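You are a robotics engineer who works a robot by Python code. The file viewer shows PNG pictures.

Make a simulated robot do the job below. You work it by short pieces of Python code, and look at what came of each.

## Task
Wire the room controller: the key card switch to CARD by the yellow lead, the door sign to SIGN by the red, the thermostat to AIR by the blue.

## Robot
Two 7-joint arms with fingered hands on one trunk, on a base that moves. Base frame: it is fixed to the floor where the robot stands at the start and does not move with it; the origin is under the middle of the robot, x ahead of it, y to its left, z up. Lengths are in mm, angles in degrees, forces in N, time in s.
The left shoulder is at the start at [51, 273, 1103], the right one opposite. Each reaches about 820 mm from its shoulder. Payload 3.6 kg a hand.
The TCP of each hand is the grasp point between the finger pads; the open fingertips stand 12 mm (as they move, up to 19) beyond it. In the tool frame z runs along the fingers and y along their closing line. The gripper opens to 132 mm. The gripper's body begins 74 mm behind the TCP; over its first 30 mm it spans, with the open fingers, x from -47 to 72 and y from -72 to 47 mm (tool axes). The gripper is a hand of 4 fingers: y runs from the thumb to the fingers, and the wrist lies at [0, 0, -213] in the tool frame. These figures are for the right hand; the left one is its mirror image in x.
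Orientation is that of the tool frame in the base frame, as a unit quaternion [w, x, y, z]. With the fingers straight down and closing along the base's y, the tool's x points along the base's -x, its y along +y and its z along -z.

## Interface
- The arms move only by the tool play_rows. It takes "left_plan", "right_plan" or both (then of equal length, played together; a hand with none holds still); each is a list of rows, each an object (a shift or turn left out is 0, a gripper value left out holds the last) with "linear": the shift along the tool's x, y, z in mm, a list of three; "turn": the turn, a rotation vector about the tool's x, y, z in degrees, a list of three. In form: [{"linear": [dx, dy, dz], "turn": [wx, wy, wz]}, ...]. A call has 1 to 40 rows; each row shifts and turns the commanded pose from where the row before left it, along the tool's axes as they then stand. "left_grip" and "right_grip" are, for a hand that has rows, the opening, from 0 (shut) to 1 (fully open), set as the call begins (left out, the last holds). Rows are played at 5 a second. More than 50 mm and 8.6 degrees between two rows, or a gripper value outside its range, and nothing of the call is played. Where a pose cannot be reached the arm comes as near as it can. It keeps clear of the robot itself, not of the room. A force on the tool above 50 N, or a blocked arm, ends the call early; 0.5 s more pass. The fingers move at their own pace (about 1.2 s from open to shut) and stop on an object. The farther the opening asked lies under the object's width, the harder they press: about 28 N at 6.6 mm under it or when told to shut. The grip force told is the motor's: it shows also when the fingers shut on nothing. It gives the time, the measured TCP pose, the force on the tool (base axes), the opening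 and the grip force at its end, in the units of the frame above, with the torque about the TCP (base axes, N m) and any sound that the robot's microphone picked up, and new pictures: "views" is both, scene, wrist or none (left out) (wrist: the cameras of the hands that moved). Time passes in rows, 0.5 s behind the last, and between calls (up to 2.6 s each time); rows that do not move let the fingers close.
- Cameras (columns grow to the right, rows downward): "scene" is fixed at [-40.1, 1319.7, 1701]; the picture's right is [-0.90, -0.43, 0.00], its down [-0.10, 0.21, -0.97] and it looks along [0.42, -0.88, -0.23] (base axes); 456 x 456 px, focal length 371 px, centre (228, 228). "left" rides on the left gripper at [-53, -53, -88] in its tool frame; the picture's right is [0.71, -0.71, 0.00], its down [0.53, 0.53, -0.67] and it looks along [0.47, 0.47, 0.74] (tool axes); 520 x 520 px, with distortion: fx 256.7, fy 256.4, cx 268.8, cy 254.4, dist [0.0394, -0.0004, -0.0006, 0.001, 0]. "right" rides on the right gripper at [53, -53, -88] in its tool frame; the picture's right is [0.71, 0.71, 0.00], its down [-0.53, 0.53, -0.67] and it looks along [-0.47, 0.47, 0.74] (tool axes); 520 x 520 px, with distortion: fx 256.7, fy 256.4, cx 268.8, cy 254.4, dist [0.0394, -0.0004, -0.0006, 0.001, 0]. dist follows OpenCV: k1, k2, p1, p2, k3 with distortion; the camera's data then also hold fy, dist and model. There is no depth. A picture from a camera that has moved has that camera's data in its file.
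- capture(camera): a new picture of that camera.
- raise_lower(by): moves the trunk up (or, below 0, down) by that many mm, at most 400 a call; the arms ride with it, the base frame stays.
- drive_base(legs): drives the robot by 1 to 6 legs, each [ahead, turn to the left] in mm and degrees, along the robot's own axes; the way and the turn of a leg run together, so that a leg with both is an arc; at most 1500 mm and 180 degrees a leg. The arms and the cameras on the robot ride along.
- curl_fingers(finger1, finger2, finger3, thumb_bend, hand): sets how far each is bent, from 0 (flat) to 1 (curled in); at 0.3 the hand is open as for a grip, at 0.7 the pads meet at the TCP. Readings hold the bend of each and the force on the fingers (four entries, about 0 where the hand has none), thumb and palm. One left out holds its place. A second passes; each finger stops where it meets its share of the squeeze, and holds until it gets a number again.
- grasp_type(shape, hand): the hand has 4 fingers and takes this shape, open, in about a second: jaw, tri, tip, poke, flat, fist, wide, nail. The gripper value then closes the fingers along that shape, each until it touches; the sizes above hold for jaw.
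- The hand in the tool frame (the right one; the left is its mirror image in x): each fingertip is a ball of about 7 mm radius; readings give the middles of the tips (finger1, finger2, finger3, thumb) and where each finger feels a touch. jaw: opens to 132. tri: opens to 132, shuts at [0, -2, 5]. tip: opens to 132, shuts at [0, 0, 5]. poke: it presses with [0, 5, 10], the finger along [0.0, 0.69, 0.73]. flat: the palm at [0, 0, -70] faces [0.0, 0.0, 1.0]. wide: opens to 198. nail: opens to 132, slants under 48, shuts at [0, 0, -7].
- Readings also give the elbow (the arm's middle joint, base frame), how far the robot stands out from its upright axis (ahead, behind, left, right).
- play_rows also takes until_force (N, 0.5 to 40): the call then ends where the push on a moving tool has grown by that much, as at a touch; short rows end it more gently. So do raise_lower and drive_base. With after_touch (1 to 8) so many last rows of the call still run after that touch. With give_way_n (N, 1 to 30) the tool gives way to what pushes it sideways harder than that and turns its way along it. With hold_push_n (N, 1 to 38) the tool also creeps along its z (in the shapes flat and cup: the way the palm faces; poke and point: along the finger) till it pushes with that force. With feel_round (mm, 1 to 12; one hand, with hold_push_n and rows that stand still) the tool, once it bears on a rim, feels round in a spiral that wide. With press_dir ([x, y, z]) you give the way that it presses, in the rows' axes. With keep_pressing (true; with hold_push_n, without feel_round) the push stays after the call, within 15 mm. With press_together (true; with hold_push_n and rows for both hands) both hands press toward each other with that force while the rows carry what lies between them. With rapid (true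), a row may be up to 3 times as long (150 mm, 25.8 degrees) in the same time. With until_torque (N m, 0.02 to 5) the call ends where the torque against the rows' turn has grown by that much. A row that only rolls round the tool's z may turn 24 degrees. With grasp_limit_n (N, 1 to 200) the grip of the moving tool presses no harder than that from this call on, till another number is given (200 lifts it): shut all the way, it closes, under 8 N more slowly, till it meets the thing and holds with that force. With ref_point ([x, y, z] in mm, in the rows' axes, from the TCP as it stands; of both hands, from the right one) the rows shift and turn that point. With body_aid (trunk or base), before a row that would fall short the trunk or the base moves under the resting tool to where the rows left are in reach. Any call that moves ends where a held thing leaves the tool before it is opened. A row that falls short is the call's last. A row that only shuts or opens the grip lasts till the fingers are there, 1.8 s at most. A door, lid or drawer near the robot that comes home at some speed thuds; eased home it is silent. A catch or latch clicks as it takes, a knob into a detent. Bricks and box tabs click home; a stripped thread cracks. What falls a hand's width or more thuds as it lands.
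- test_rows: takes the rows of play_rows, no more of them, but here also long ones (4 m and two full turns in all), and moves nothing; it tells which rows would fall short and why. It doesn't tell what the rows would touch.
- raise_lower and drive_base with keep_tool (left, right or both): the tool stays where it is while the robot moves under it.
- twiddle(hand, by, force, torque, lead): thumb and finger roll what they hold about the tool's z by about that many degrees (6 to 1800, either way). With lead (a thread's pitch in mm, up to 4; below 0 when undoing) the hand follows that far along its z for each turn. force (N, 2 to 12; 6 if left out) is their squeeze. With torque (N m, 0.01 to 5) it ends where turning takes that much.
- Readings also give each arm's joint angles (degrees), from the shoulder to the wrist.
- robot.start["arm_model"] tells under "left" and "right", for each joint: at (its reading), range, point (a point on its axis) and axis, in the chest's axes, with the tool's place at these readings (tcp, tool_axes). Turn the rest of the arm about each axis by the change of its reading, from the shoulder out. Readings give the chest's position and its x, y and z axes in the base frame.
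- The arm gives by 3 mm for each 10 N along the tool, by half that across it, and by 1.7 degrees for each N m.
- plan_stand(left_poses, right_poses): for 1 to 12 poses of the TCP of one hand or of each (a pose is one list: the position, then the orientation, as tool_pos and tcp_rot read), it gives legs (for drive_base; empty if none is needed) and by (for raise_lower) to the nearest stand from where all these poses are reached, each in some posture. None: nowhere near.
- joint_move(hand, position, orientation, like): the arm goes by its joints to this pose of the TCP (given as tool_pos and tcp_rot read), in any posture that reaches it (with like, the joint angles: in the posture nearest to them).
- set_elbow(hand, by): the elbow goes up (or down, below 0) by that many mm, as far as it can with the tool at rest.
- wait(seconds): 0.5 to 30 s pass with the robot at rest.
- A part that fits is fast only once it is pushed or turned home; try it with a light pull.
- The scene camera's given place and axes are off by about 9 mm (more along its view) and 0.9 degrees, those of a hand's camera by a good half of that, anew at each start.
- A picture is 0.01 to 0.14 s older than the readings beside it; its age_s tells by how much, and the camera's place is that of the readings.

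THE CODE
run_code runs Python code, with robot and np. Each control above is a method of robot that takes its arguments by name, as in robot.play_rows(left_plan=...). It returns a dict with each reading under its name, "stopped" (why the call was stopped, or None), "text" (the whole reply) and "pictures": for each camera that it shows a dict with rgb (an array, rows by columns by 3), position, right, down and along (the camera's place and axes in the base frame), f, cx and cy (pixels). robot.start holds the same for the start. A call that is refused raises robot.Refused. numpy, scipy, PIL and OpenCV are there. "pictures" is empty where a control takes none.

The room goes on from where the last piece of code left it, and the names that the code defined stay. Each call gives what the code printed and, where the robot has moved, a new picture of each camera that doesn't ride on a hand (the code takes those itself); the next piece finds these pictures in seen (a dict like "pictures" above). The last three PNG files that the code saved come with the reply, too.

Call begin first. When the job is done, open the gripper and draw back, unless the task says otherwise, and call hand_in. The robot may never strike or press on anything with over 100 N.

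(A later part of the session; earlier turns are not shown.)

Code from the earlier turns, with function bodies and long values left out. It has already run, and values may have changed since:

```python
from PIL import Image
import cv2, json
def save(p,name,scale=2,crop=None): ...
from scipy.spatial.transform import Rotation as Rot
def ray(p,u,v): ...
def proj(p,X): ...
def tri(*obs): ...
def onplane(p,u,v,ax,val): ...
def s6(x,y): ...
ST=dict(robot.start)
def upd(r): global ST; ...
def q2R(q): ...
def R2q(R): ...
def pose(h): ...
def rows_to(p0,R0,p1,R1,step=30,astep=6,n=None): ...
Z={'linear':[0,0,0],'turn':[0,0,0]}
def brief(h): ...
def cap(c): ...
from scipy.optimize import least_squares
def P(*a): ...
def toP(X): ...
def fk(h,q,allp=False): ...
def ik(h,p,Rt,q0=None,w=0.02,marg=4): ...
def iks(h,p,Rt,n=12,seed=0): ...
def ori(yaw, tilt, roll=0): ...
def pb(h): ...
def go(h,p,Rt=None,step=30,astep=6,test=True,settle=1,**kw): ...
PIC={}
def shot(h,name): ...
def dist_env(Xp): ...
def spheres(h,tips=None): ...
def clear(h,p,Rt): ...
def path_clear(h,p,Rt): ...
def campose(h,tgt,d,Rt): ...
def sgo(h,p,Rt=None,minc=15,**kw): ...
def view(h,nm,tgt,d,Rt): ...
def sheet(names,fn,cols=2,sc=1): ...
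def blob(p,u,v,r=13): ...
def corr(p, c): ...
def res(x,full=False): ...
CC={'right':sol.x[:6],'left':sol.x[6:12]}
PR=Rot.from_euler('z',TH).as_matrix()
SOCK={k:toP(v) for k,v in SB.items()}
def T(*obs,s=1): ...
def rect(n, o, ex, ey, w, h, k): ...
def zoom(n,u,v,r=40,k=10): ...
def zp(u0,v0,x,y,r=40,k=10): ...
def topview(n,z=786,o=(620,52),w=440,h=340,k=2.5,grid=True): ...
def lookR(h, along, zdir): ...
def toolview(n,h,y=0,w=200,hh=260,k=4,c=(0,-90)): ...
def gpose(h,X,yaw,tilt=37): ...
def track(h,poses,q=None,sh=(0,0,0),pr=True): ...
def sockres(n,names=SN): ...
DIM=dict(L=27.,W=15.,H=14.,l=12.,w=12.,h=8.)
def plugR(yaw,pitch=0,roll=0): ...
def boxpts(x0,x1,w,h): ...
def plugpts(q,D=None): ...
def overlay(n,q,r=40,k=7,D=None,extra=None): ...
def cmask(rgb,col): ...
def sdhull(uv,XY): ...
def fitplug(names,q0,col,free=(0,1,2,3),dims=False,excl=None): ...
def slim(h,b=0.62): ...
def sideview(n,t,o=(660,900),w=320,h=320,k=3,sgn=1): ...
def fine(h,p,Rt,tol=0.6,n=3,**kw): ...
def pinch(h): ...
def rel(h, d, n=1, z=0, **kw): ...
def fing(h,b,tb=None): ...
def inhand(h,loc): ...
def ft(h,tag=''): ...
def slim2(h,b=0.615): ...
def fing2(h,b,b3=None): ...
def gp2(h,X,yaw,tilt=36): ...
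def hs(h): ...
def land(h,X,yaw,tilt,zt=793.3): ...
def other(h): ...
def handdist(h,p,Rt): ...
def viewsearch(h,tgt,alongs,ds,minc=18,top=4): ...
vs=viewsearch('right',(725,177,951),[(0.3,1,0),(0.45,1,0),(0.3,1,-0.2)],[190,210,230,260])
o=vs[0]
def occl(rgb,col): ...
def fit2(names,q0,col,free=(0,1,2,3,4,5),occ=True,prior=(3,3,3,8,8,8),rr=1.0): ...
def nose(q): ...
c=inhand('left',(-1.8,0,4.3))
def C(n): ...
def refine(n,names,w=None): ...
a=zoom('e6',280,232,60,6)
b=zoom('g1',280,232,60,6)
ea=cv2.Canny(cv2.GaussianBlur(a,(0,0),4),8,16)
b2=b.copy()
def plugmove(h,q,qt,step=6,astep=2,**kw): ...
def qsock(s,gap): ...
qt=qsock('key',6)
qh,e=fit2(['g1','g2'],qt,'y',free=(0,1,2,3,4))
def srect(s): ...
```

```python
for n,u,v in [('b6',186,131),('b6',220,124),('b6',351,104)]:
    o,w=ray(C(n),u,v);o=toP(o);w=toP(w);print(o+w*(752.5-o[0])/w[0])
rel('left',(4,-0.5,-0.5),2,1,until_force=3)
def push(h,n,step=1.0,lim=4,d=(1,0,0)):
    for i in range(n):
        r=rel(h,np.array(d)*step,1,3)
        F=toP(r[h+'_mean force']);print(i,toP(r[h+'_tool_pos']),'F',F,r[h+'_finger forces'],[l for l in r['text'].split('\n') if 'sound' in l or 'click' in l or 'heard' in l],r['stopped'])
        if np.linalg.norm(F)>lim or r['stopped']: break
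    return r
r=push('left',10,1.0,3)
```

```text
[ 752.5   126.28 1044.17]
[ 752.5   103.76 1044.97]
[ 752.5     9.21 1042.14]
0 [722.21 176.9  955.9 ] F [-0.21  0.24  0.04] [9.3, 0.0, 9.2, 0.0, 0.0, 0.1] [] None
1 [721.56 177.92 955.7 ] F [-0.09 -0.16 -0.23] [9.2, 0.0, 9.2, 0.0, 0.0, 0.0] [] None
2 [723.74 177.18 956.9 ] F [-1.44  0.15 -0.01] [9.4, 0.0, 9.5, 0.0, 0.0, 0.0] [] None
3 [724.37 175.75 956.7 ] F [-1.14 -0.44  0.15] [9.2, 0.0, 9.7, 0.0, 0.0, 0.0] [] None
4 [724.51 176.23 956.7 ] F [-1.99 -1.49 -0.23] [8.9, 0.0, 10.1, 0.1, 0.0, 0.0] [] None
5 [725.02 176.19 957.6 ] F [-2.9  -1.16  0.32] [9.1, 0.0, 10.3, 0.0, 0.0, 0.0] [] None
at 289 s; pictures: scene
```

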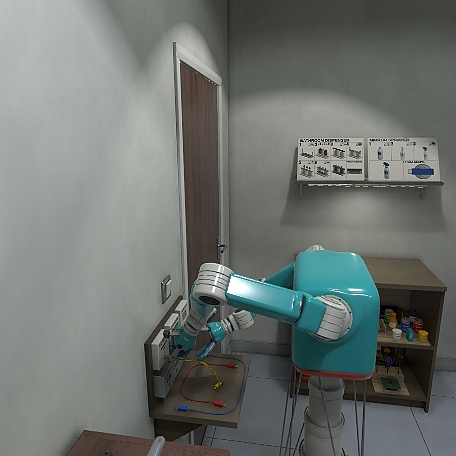

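```python
def look(s,q,col,hw='left',refs=(['key'],['sign','AIR','CARD']),fit=True):
    shot(hw,'g1');shot(other(hw),'g2')
    for n,rf in zip(['g1','g2'],refs):
        if rf: refine(n,rf)
    if fit:
        q,e=fit2(['g1','g2'],q,col,free=(0,1,2,3,4));print('plug',q,round(e,2),'nose-sock',nose(q)-SOCK[s])
    p1=proj(C('g1'),P(q[:3]+[5,0,0]))[0];p2=proj(C('g2'),P(q[:3]+[5,0,0]))[0]
    g=lambda im: np.clip(255*(im/255.)**0.7,0,255).astype(np.uint8)
    Image.fromarray(np.vstack([np.hstack([overlay('g1',q,72,4,extra=srect(s)),overlay('g2',q,36,8,extra=srect(s))]),np.hstack([g(zoom('g1',*p1,72,4)),g(zoom('g2',*p2,36,8))])])).save('b.png')
    return q
qh=look('key',qsock('key',-1),'y',refs=(['sign'],['sign','AIR','CARD']))
```

```text
g1 dv [-0.25  0.13  0.11 -0.02 -0.06  0.03] res [-0.  0.] area [np.float64(0.95)]
g2 dv [-0.19 -0.35  0.34 -0.02  0.06 -0.01] res [ 0.  -0.   0.1 -0.  -0.1  0. ] area [np.float64(1.03), np.float64(0.84), np.float64(0.93)]
plug [728.3  177.8  952.07  -1.83   1.43   0.  ] 0.2 nose-sock [ 1.25 -0.17  1.25]
at 289 s; pictures: b.png
```

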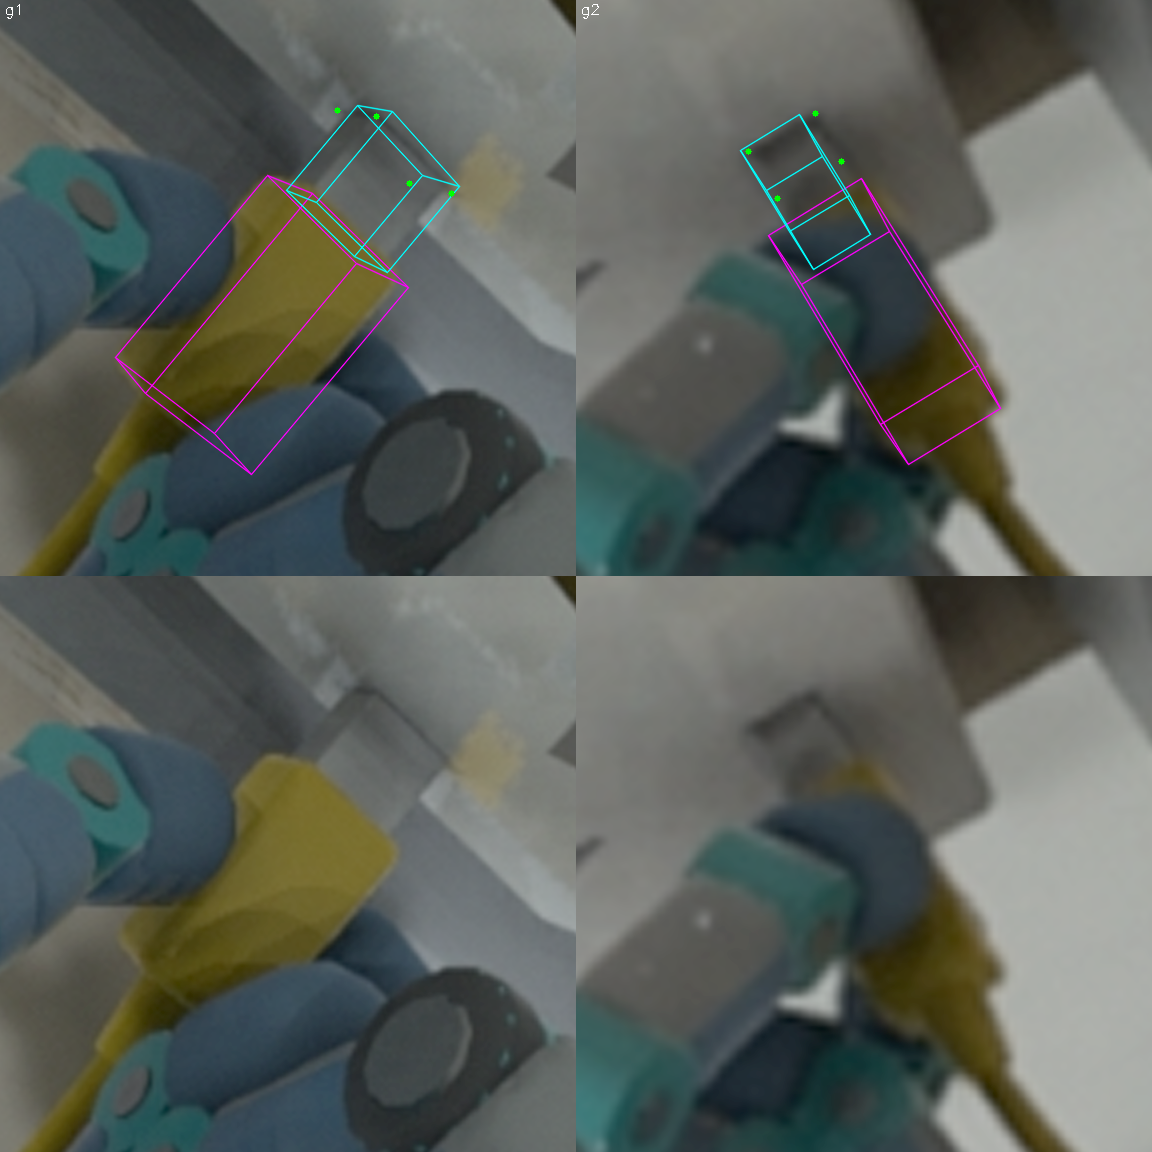

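```python
def extra(r): return [l for l in r['text'].split('\n') if any(w in l.lower() for w in('sound','click','heard','thud','snap'))]
def push(h,n,step=1.0,lim=8,g=0.35):
    r=upd(robot.play_rows(**{h+'_plan':[Z]*3}));F=toP(r[h+'_mean force'])
    for i in range(n):
        lat=np.clip(np.where(np.abs(F[1:])>0.4,F[1:]*g,0),-.6,.6)
        r=rel(h,(step,lat[0],lat[1]),1,4)
        F=toP(r[h+'_mean force']);print(i,toP(r[h+'_tool_pos']),'F',F,r[h+'_finger forces'][:4],extra(r),r['stopped'])
        if np.linalg.norm(F)>lim or r['stopped'] or extra(r): break
    return r
r=push('left',12,1.0,8)
qh=look('key',qh+[3,0,0,0,0,0],'y',refs=(['sign'],['sign','AIR','CARD']))
```

```text
0 [725.15 175.94 957.2 ] F [-4.35 -0.79  0.61] [9.3, 0.0, 10.3, 0.0] [] None
1 [725.44 175.86 957.7 ] F [-5.87 -1.1   0.36] [9.2, 0.0, 10.4, 0.0] [] None
2 [725.38 174.21 956.9 ] F [-6.53 -0.05  0.89] [9.9, 0.0, 10.1, 0.0] [] None
3 [725.66 174.44 957.3 ] F [-7.52 -0.43  0.61] [9.9, 0.0, 10.5, 0.0] [] None
4 [726.3  174.15 956.5 ] F [-9.24 -0.73  0.61] [10.1, 0.0, 10.9, 0.0] [] None
g1 dv [ 0.24  0.24 -0.2  -0.05  0.07  0.01] res [0. 0.] area [np.float64(0.91)]
g2 dv [-0.08 -0.16  1.17 -0.06 -0.    0.01] res [ 0.  -0.   0.1 -0.  -0.1  0. ] area [np.float64(1.04), np.float64(0.85), np.float64(0.93)]
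plug [728.24 177.03 952.45  -1.34   0.28   0.  ] 0.18 nose-sock [ 1.19 -0.72  1.12]
at 295 s; pictures: scene, b.png
```

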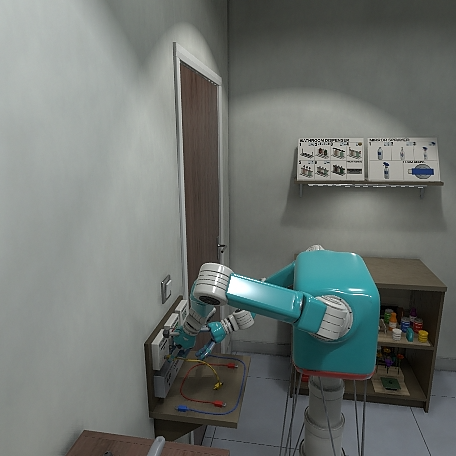

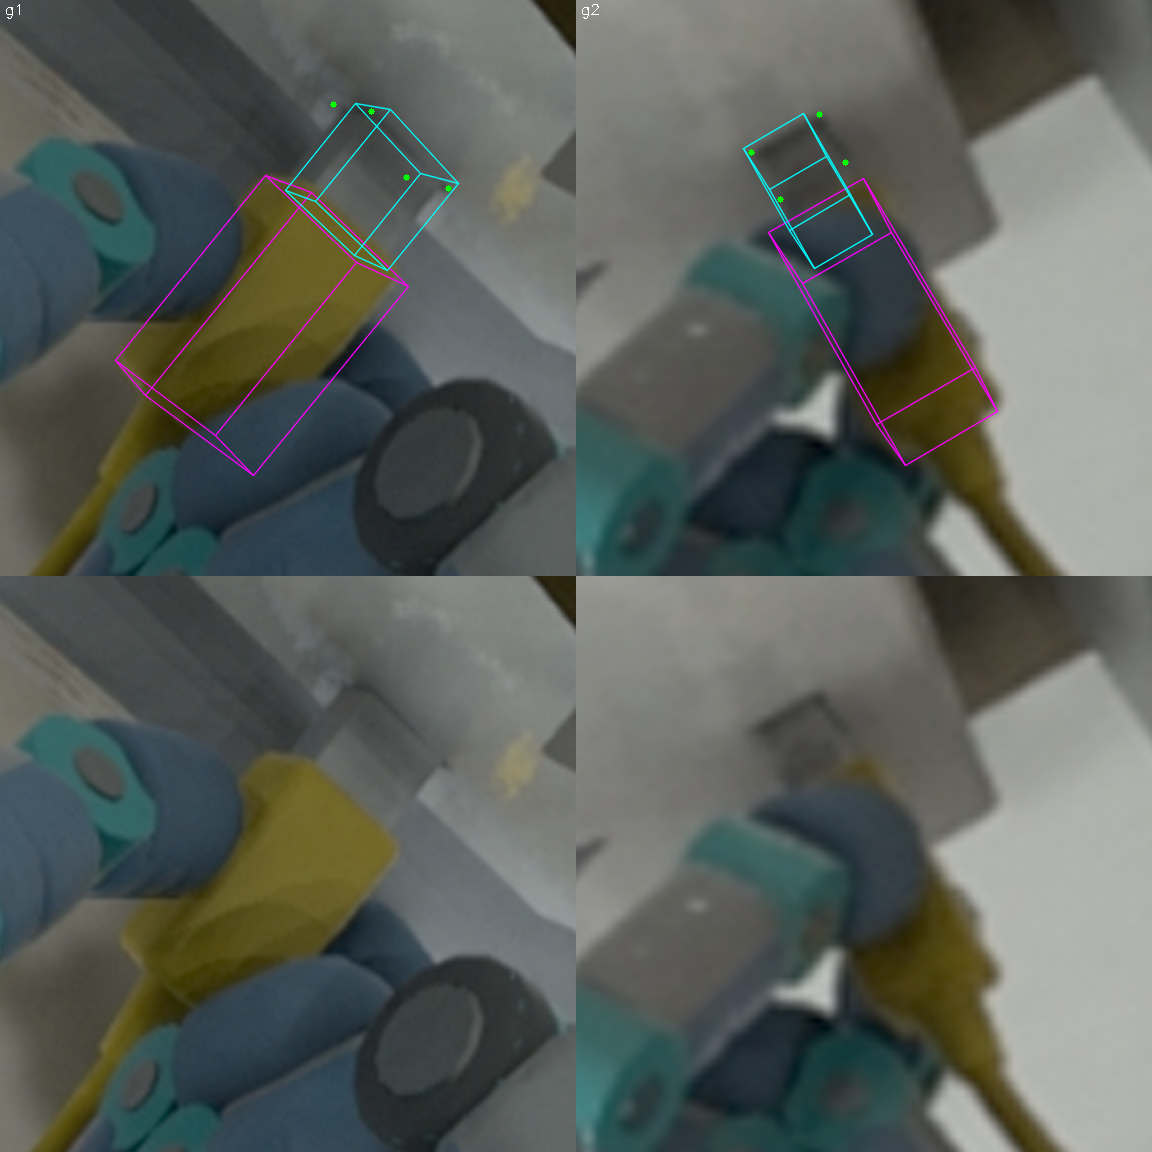

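```python
rel('left',(-14,0.8,-1.5),4,4);hs('left')
qh=look('key',qh+[-6,1,-1.5,0,0,0],'y',refs=(['sign'],['sign','AIR','CARD']))
```

```text
left P [715.65 176.92 954.3 ] F [ 0.6  -0.07  0.  ] tips [-13.4, -0.2, 5.2] [10.2, -0.5, 3.1] ff [9.3, 0.0, 9.4, 0.1, 0.1, 0.0] bend [0.66, 0.87, 0.7, 1.0] gf 9.2 None
g1 dv [ 0.23  0.53 -0.26 -0.11  0.07  0.05] res [0. 0.] area [np.float64(0.94)]
g2 dv [-0.59 -0.47  0.11 -0.01 -0.01  0.02] res [-0.  -0.   0.1 -0.  -0.1  0. ] area [np.float64(1.03), np.float64(0.84), np.float64(0.93)]
plug [720.47 178.06 949.83  -0.6    2.09   0.  ] 0.26 nose-sock [-6.58  0.63 -0.7 ]
at 297 s; pictures: scene, b.png
```

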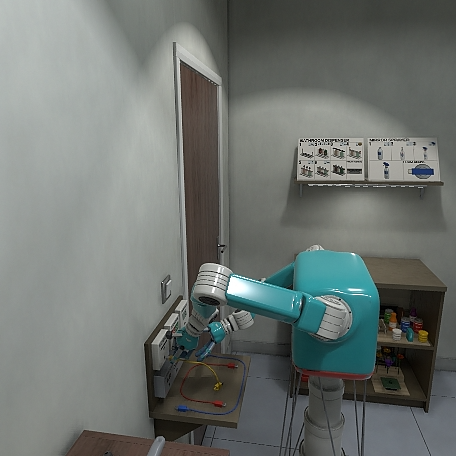

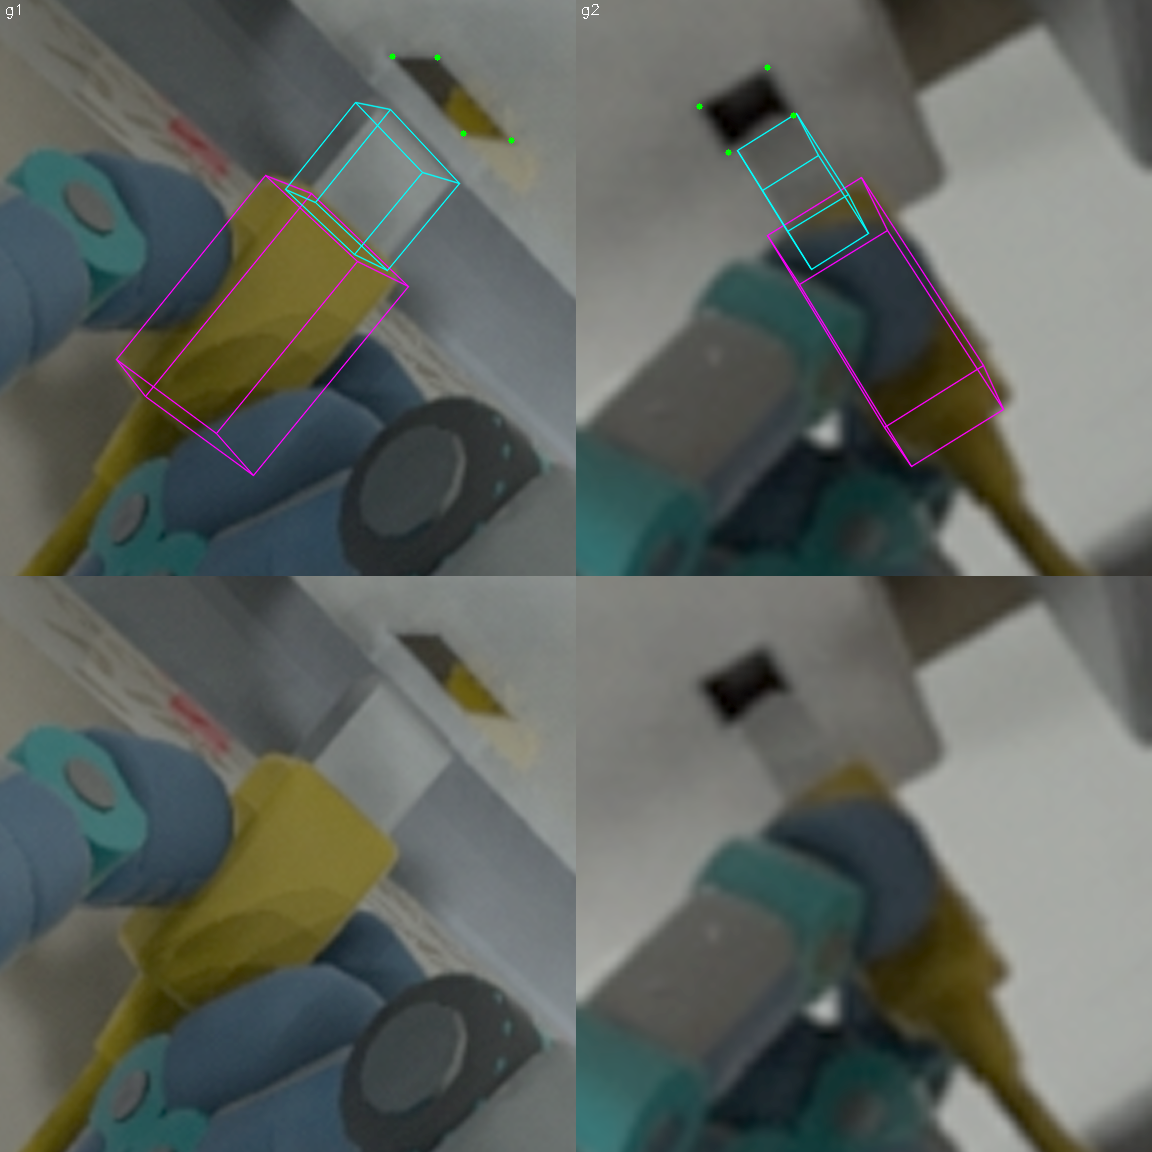

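```python
rel('left',(4,-0.4,0.1),2,1,until_force=3)
r=push('left',9,1.0,3.5,g=0)
qh=look('key',qh+[7,0,0,0,0,0],'y',refs=(['sign'],['sign','AIR','CARD']))
```

```text
0 [720.86 176.56 957.5 ] F [ 0.02 -0.21 -0.28] [9.3, 0.0, 9.4, 0.0] [] None
1 [723.82 175.28 955.5 ] F [-0.18 -0.33  0.25] [9.3, 0.1, 9.4, 0.1] [] None
2 [724.06 176.47 954.7 ] F [-0.11 -0.21 -0.54] [9.5, 0.0, 9.4, 0.0] [] None
3 [725.   175.77 955.9 ] F [-0.09  0.16 -0.37] [9.4, 0.0, 9.3, 0.0] [] None
4 [724.96 175.99 956.1 ] F [-0.82 -0.32  0.1 ] [9.1, 0.1, 9.8, 0.0] [] None
5 [725.32 175.79 956.3 ] F [-1.8  -0.71 -0.15] [9.1, 0.1, 9.8, 0.0] [] None
6 [726.12 175.66 956.5 ] F [-4.07 -0.93  0.23] [9.2, 0.0, 10.1, 0.0] [] None
g1 dv [-0.05  0.04  0.02 -0.01 -0.01  0.01] res [-0.  0.] area [np.float64(1.0)]
g2 dv [-0.61 -0.42  0.09 -0.   -0.    0.01] res [-0.  -0.   0.1 -0.  -0.1  0. ] area [np.float64(1.03), np.float64(0.84), np.float64(0.93)]
plug [728.13 178.08 951.32  -0.97   0.97   0.  ] 0.22 nose-sock [1.09 0.5  0.29]
at 306 s; pictures: scene, b.png
```

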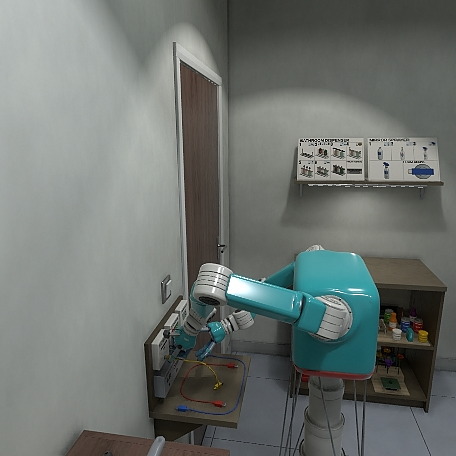

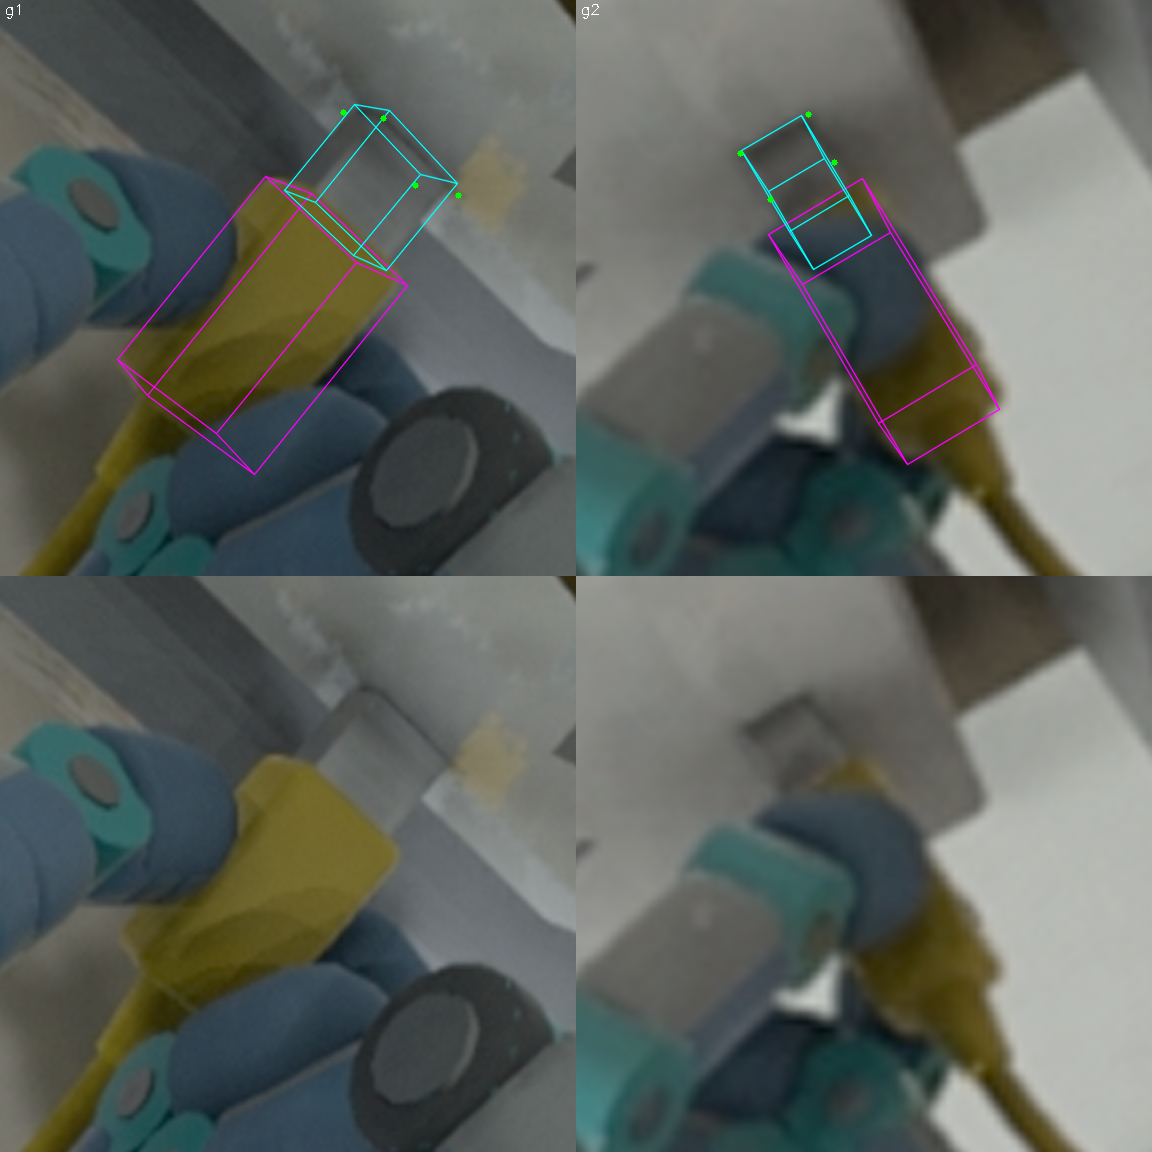

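```python
def enh(im,lo=None,hi=None):
    g=im.astype(np.float32);lo=np.percentile(g,1) if lo is None else lo;hi=np.percentile(g,99.5) if hi is None else hi
    return np.clip((g-lo)/(hi-lo)*255,0,255).astype(np.uint8)
def avgshot(h,name,n=6):
    p=shot(h,name);a=p['rgb'].astype(np.float32)
    for i in range(n-1): a+=robot.capture(camera=h)['pictures'][h]['rgb']
    p['rgb']=np.round(a/n).astype(np.uint8);return p
def sockzoom(s,r1=30,r2=15):
    p1=proj(C('g1'),P(SOCK[s]-[3,0,0]))[0];p2=proj(C('g2'),P(SOCK[s]-[3,0,0]))[0]
    return np.hstack([enh(zoom('g1',*p1,r1,360//r1)),enh(zoom('g2',*p2,r2,360//r2))])
avgshot('left','g1');avgshot('right','g2')
Image.fromarray(sockzoom('key')).save('a.png')
```

```text
at 306 s; pictures: a.png
```

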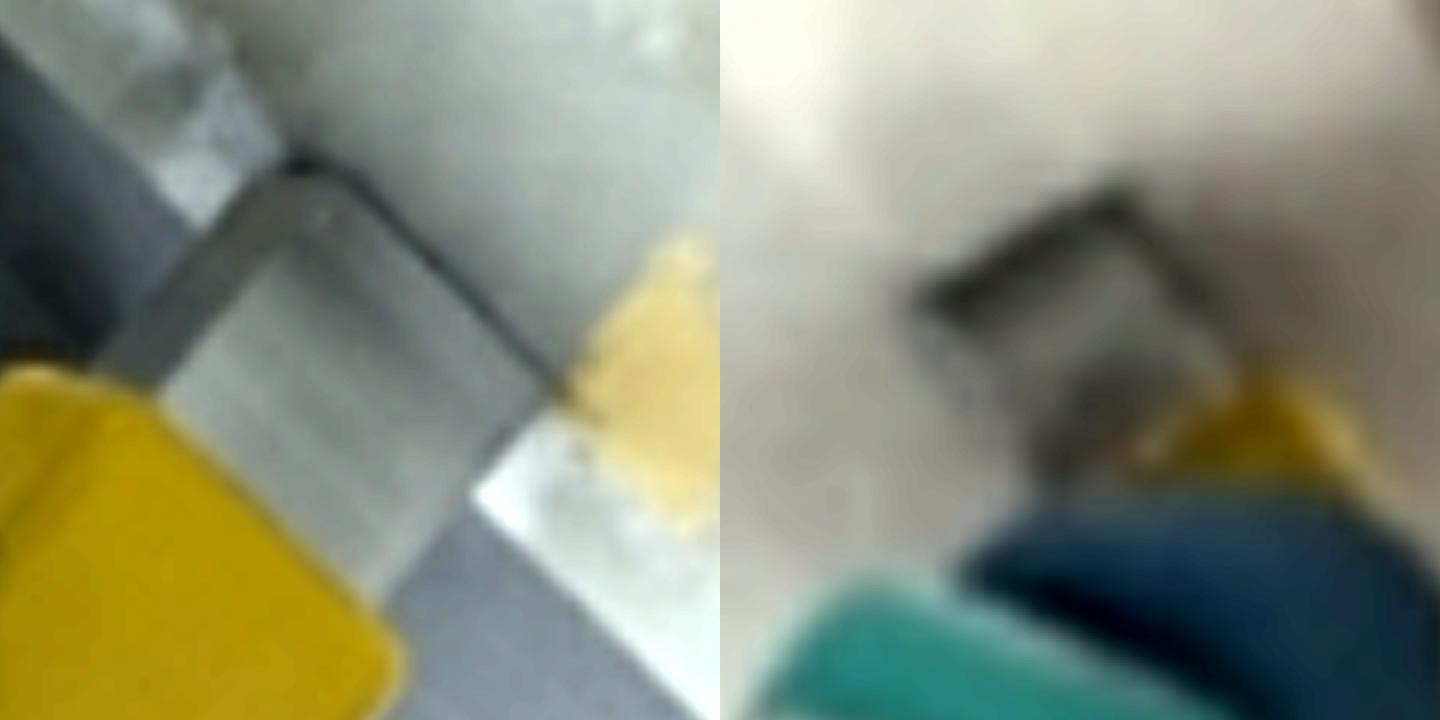

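```python
rel('left',(-5.5,0,0),2,1);rel('left',(0,-1.1,-0.2),1,3)
r=push('left',9,1.0,3.5,g=0)
avgshot('left','g1');avgshot('right','g2')
Image.fromarray(sockzoom('key')).save('a.png')
```

```text
0 [723.41 175.3  955.1 ] F [-0.03  0.2   0.08] [9.2, 0.0, 9.3, 0.0] [] None
1 [725.22 174.36 956.3 ] F [-0.16 -0.19  0.07] [9.3, 0.1, 9.3, 0.0] [] None
2 [723.97 174.72 955.  ] F [-1.44  0.75 -0.37] [9.7, 0.1, 8.4, 0.0] [] None
3 [724.27 175.05 955.2 ] F [-1.94  1.31 -0.37] [9.8, 0.0, 8.5, 0.0] [] None
4 [726.57 176.15 956.  ] F [-3.1   0.78 -0.18] [9.6, 0.0, 8.7, 0.0] [] None
5 [726.67 176.13 955.6 ] F [-4.41  0.43  0.67] [9.4, 0.0, 9.1, 0.0] [] None
at 315 s; pictures: scene, a.png
```

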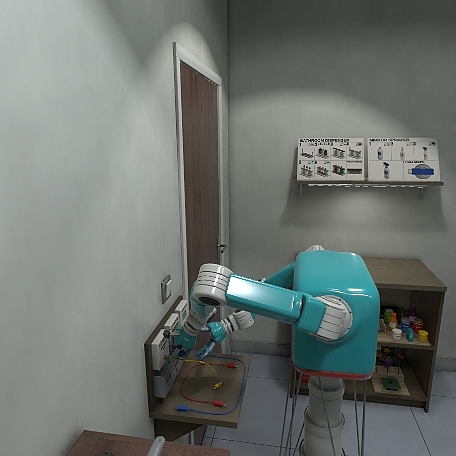

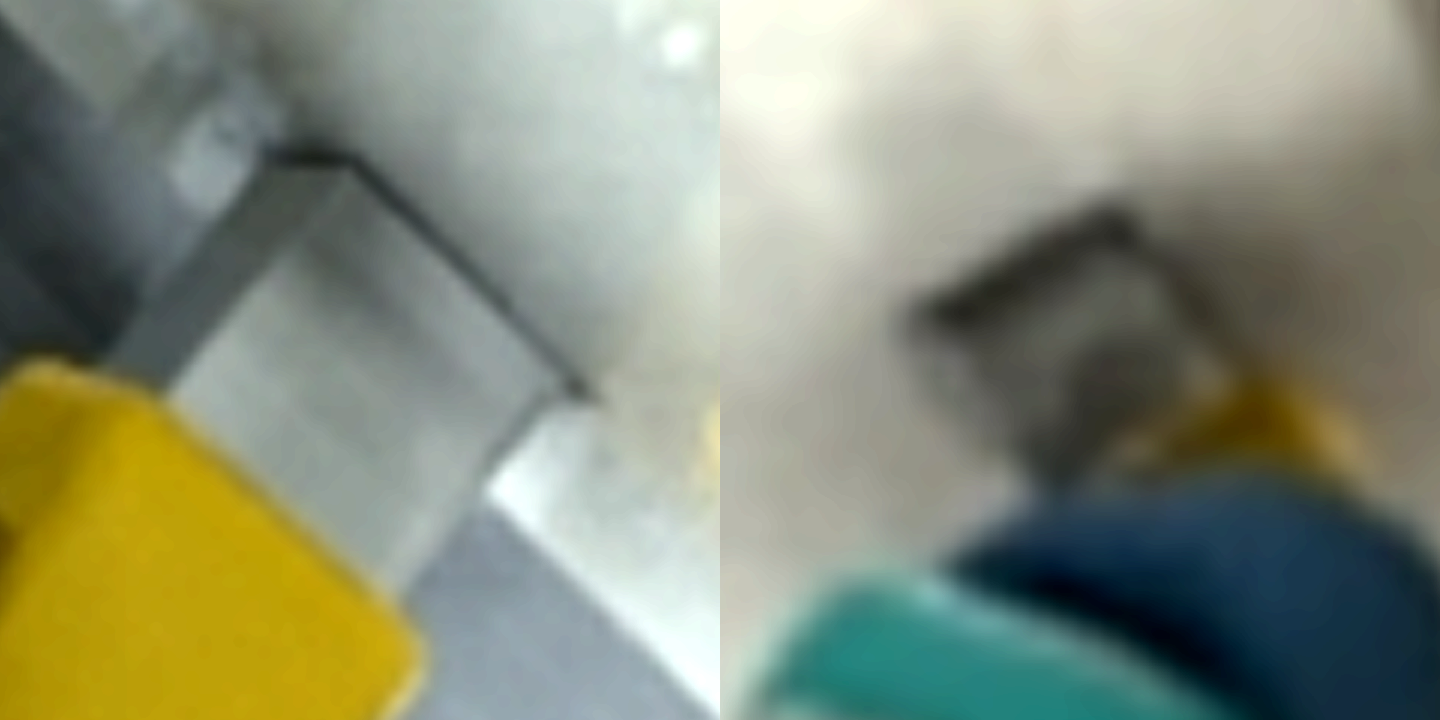

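```python
r=push('left',10,1.0,11.5,g=0.3)
avgshot('left','g1');avgshot('right','g2')
Image.fromarray(sockzoom('key')).save('a.png')
```

```text
0 [726.98 176.14 956.  ] F [-5.25  0.31  0.19] [9.7, 0.0, 9.3, 0.0] [] None
1 [726.98 176.14 956.  ] F [-5.59  0.77  0.45] [9.7, 0.0, 9.2, 0.0] [] None
2 [727.23 175.55 956.8 ] F [-6.84  0.53  0.73] [10.0, 0.0, 9.7, 0.1] [] None
3 [727.38 174.98 955.7 ] F [-8.93  0.24  0.7 ] [10.3, 0.1, 10.0, 0.0] [] None
4 [727.5  175.05 955.9 ] F [-9.13  0.36  0.19] [10.5, 0.0, 10.1, 0.0] [] None
5 [727.54 174.1  958.6 ] F [-9.84 -0.03  0.08] [10.4, 0.0, 10.4, 0.1] [] None
6 [730.09 174.3  956.7 ] F [-10.67  -0.46   0.18] [10.4, 0.0, 10.6, 0.1] [] None
7 [729.35 174.62 957.5 ] F [-10.58  -0.33   0.78] [10.5, 0.1, 10.9, 0.0] [] None
8 [731.8  175.16 956.7 ] F [-10.85  -0.08   0.17] [10.3, 0.0, 10.6, 0.0] [] None
9 [731.99 175.1  956.7 ] F [-10.19  -0.78   0.01] [10.3, 0.0, 10.6, 0.1] [] None
at 327 s; pictures: scene, a.png
```

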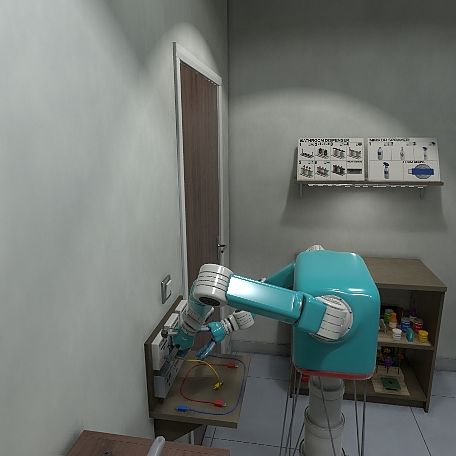

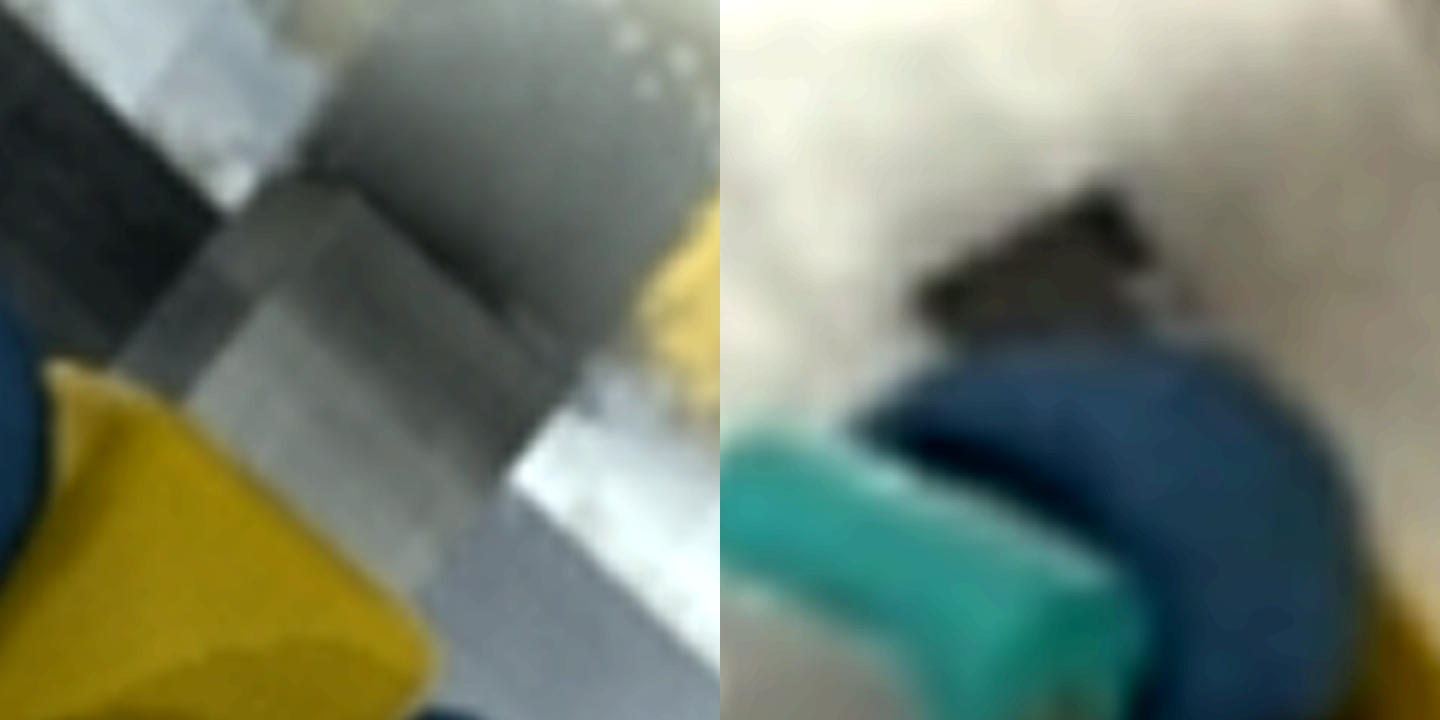

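```python
def rot(h,pt,rv,n=1,z=4,d=(0,0,0),**kw):
    # turn by rotation vector rv (deg, panel frame) about point pt, plus shift d
    p0,R0_=pose(h);D=Rot.from_rotvec(np.radians(P(rv))).as_matrix();c=P(pt)
    r=upd(robot.play_rows(**{h+'_plan':rows_to(p0,R0_,c+D@(p0-c)+P(d),D@R0_,n=n)+[Z]*z},**kw));return r
def fr(h,tag=''):
    print(tag,toP(ST[h+'_tool_pos']),'F',toP(ST[h+'_mean force']),'T',toP(ST[h+'_ft_torque']),ST[h+'_finger forces'][:4],extra(ST),ST['stopped'])
rel('left',(-4,0,0),2,4);fr('left')
tot=0
for a in [2,2,2,-2,-2,-2,-2,-2,-2,2,2,2]:
    tot+=a;rot('left',SOCK['key'],(a,0,0));fr('left',tot)
    if toP(ST['left_mean force'])[0]>-1.5: break
avgshot('left','g1');avgshot('right','g2')
Image.fromarray(sockzoom('key')).save('a.png')
```

```text
[731.46 175.05 956.5 ] F [-4.81  0.04  0.26] T [0.   0.01 0.  ] [10.1, 0.0, 10.2, 0.0] [] None
2 [732.23 175.56 957.  ] F [-4.42 -0.59 -0.5 ] T [-0.02  0.09 -0.02] [9.3, 0.0, 10.0, 0.0] [] None
4 [732.2  175.46 957.2 ] F [-2.43 -0.21 -0.45] T [-0.    0.03  0.01] [9.0, 0.1, 9.3, 0.1] [] None
6 [732.39 175.41 957.2 ] F [-2.45 -0.3  -0.57] T [-0.01 -0.01  0.  ] [8.9, 0.1, 9.4, 0.1] [] None
4 [732.36 173.12 956.3 ] F [-2.59 -0.16 -0.34] T [-0.01  0.   -0.02] [9.2, 0.0, 9.2, 0.0] [] None
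2 [732.5  173.61 956.6 ] F [-2.5  -0.73 -0.52] T [-0.    0.02  0.01] [8.9, 0.1, 9.6, 0.0] [] None
0 [732.5  173.61 956.6 ] F [-3.07 -0.19 -0.23] T [0.03 0.03 0.02] [9.1, 0.1, 9.3, 0.1] [] None
-2 [732.63 175.86 957.2 ] F [-2.58 -0.37 -0.66] T [ 0.06 -0.01  0.01] [8.9, 0.0, 9.5, 0.0] [] None
-4 [732.63 175.86 956.9 ] F [-3.02 -0.14  0.59] T [0.08 0.01 0.02] [9.4, 0.1, 9.6, 0.0] [] None
-6 [732.35 176.35 956.5 ] F [-2.07 -1.31  0.07] T [-0.02 -0.02 -0.03] [8.9, 0.0, 10.4, 0.0] [] None
-4 [732.52 176.2  956.7 ] F [-2.91 -1.2  -0.28] T [ 0.02 -0.04  0.  ] [8.7, 0.1, 9.9, 0.1] [] None
-2 [732.46 176.01 956.7 ] F [-2.56 -0.93 -0.79] T [0.02 0.03 0.  ] [8.5, 0.0, 9.5, 0.0] [] None
0 [732.12 175.17 957.6 ] F [-2.41 -0.3  -1.21] T [-0.05  0.   -0.03] [8.9, 0.1, 9.2, 0.1] [] None
at 342 s; pictures: scene, a.png
```

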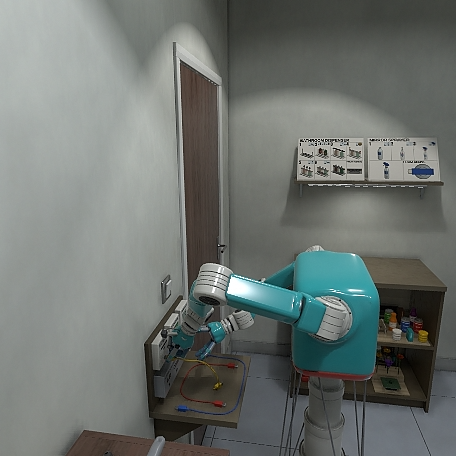

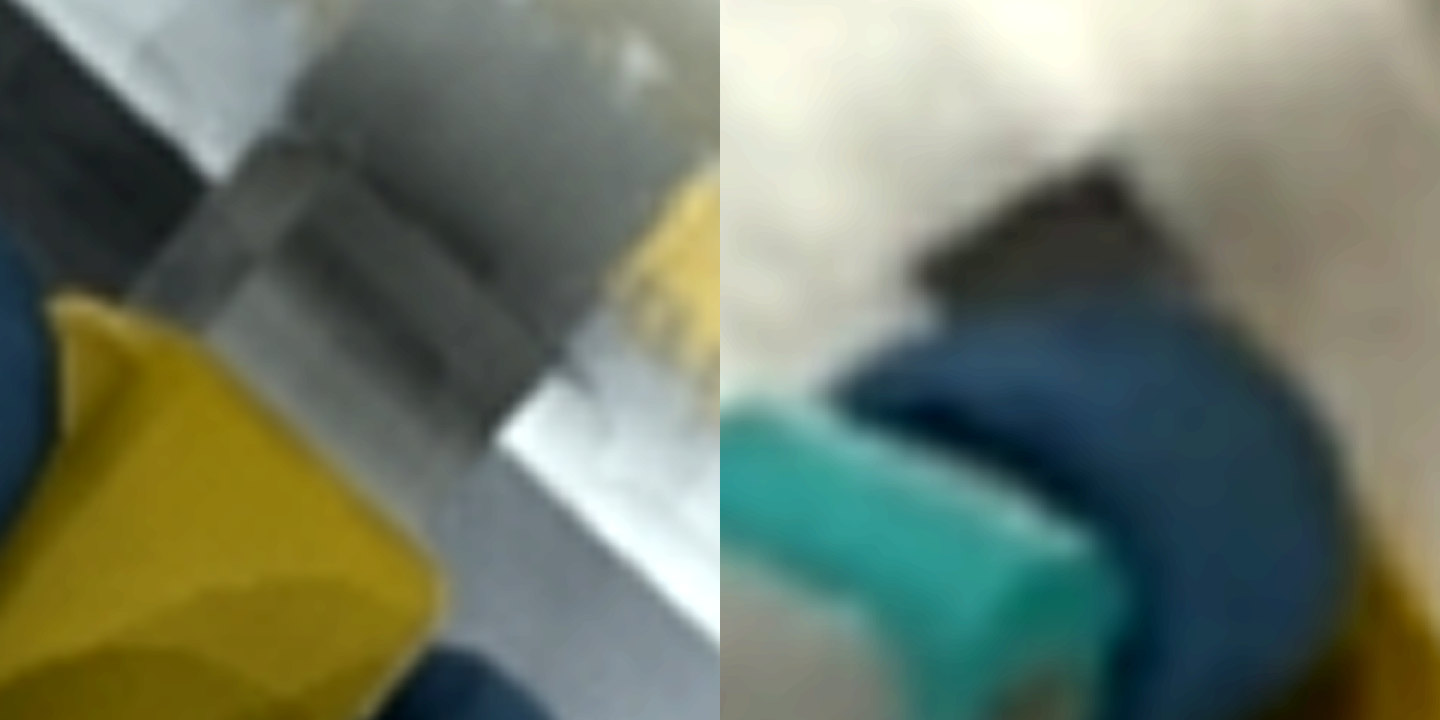

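```python
rot('left',SOCK['key'],(4,0,0),n=2);fr('left')
r=push('left',12,1.0,8,g=0.3)
avgshot('left','g1');avgshot('right','g2')
Image.fromarray(sockzoom('key',45,24)).save('a.png')
```

```text
[732.28 175.02 957.5 ] F [-2.45 -0.43 -0.79] T [-0.01  0.01 -0.02] [8.8, 0.1, 9.3, 0.1] [] None
0 [735.22 175.11 957.1 ] F [-2.65 -0.13 -0.36] [9.2, 0.0, 9.1, 0.0] [] None
1 [734.63 175.59 956.5 ] F [-3.06 -0.33  0.02] [8.9, 0.1, 9.4, 0.0] [] None
2 [735.38 174.95 956.8 ] F [-4.28 -0.49  0.09] [9.0, 0.1, 9.8, 0.0] [] None
3 [735.69 174.56 957.  ] F [-4.98  0.31 -0.02] [9.6, 0.0, 9.3, 0.0] [] None
4 [736.24 175.02 957.  ] F [-5.75  0.07 -0.1 ] [9.3, 0.0, 9.8, 0.0] [] None
5 [736.57 174.72 956.9 ] F [-6.54  0.55  0.15] [9.8, 0.1, 9.3, 0.0] [] None
6 [736.45 174.33 957.6 ] F [-6.6   0.72 -0.26] [9.9, 0.0, 9.2, 0.0] [] None
7 [737.05 174.58 957.7 ] F [-7.86  0.08 -0.42] [9.7, 0.0, 10.1, 0.1] [] None
8 [738.57 174.45 957.2 ] F [-9.18  0.57 -0.46] [10.1, 0.0, 9.7, 0.0] [] None
at 354 s; pictures: scene, a.png
```

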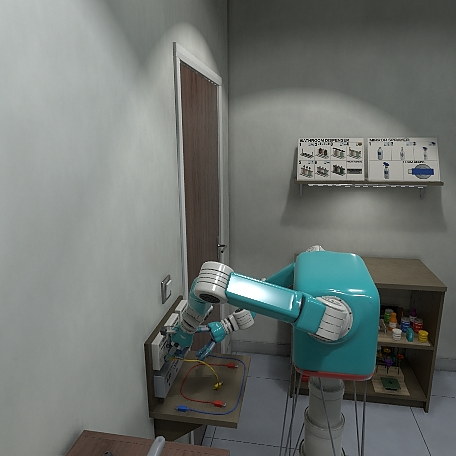

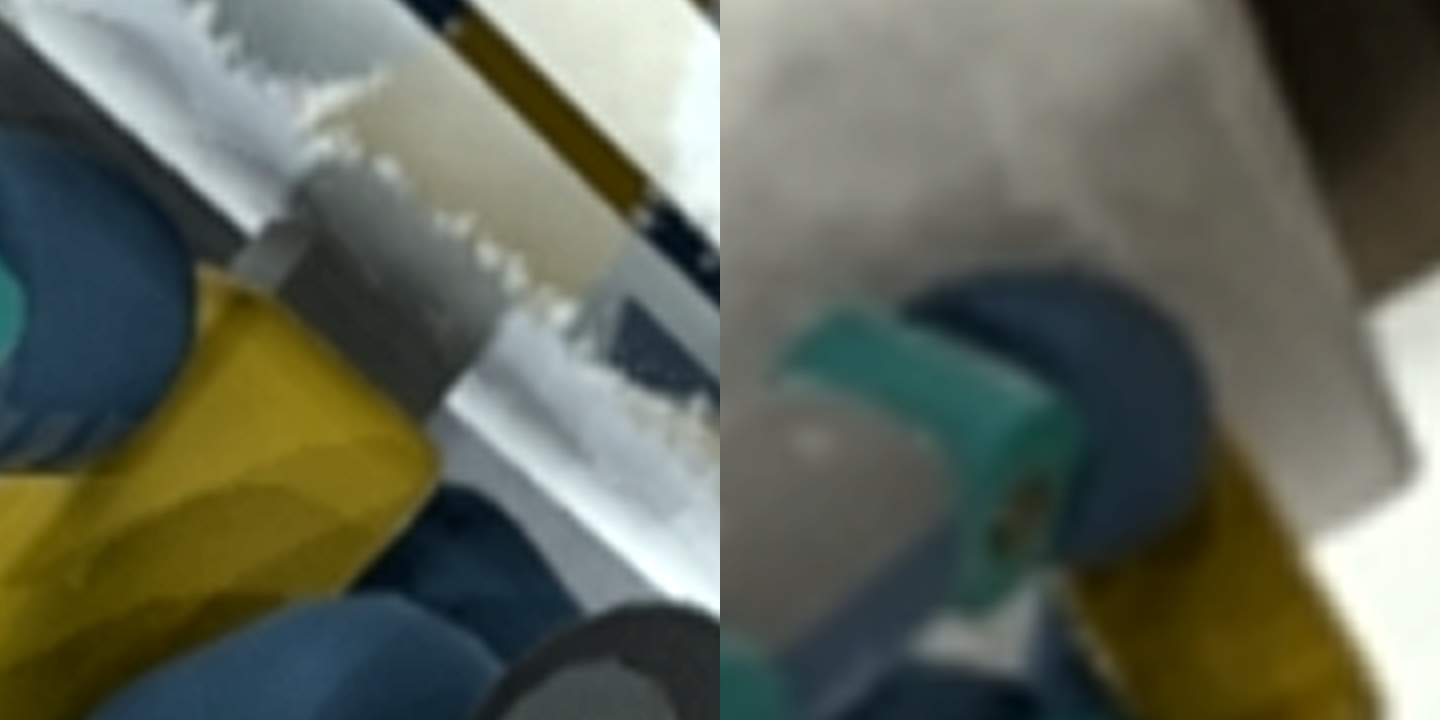

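```python
for rv in [(2,0,0),(-2,0,0),(-2,0,0),(2,0,0),(0,0,2),(0,0,-2),(0,0,-2),(0,0,2)]:
    rot('left',SOCK['key'],rv);fr('left',rv)
qh=look('key',qsock('key',-7),'y',refs=([],['sign','AIR','CARD']))
print(ST['left_touch'])
```

```text
(2, 0, 0) [738.83 174.27 957.2 ] F [-8.73  0.17 -0.31] T [-0.06  0.02  0.02] [9.5, 0.0, 10.1, 0.1] [] None
(-2, 0, 0) [738.98 174.43 957.3 ] F [-8.28  0.53 -0.12] T [-0.01 -0.01  0.03] [9.8, 0.1, 9.6, 0.0] [] None
(-2, 0, 0) [739.07 174.72 957.4 ] F [-7.76 -0.66 -0.3 ] T [0.02 0.08 0.02] [9.4, 0.0, 10.1, 0.0] [] None
(2, 0, 0) [739.41 174.83 956.5 ] F [-7.31 -0.64 -0.58] T [-0.02  0.04  0.04] [9.5, 0.0, 10.0, 0.1] [] None
(0, 0, 2) [740.21 174.7  957.7 ] F [-8.33  0.37 -0.35] T [ 0.01  0.04 -0.01] [9.8, 0.0, 9.6, 0.0] [] None
(0, 0, -2) [738.89 174.46 957.4 ] F [-8.2  -0.54 -0.39] T [0.01 0.07 0.02] [9.3, 0.0, 10.1, 0.1] [] None
(0, 0, -2) [739.   174.85 957.5 ] F [-7.74 -0.59 -0.52] T [0.   0.04 0.04] [9.1, 0.0, 10.6, 0.1] [] None
(0, 0, 2) [738.98 174.43 957.5 ] F [-6.88  0.46 -0.34] T [0.02 0.04 0.05] [9.5, 0.0, 9.9, 0.1] [] None
g2 dv [ 0.17 -0.76 -0.12  0.05  0.14  0.01] res [ 0.  -0.   0.1  0.  -0.1  0. ] area [np.float64(1.04), np.float64(0.82), np.float64(0.93)]
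plug [734.53 179.2  951.44  -1.39  -0.63   0.  ] 0.1 nose-sock [ 7.48  1.43 -0.3 ]
[[-9.8, 0.8, 5.7], None, [5.0, 0.4, 1.7], None]
at 363 s; pictures: scene, b.png
```

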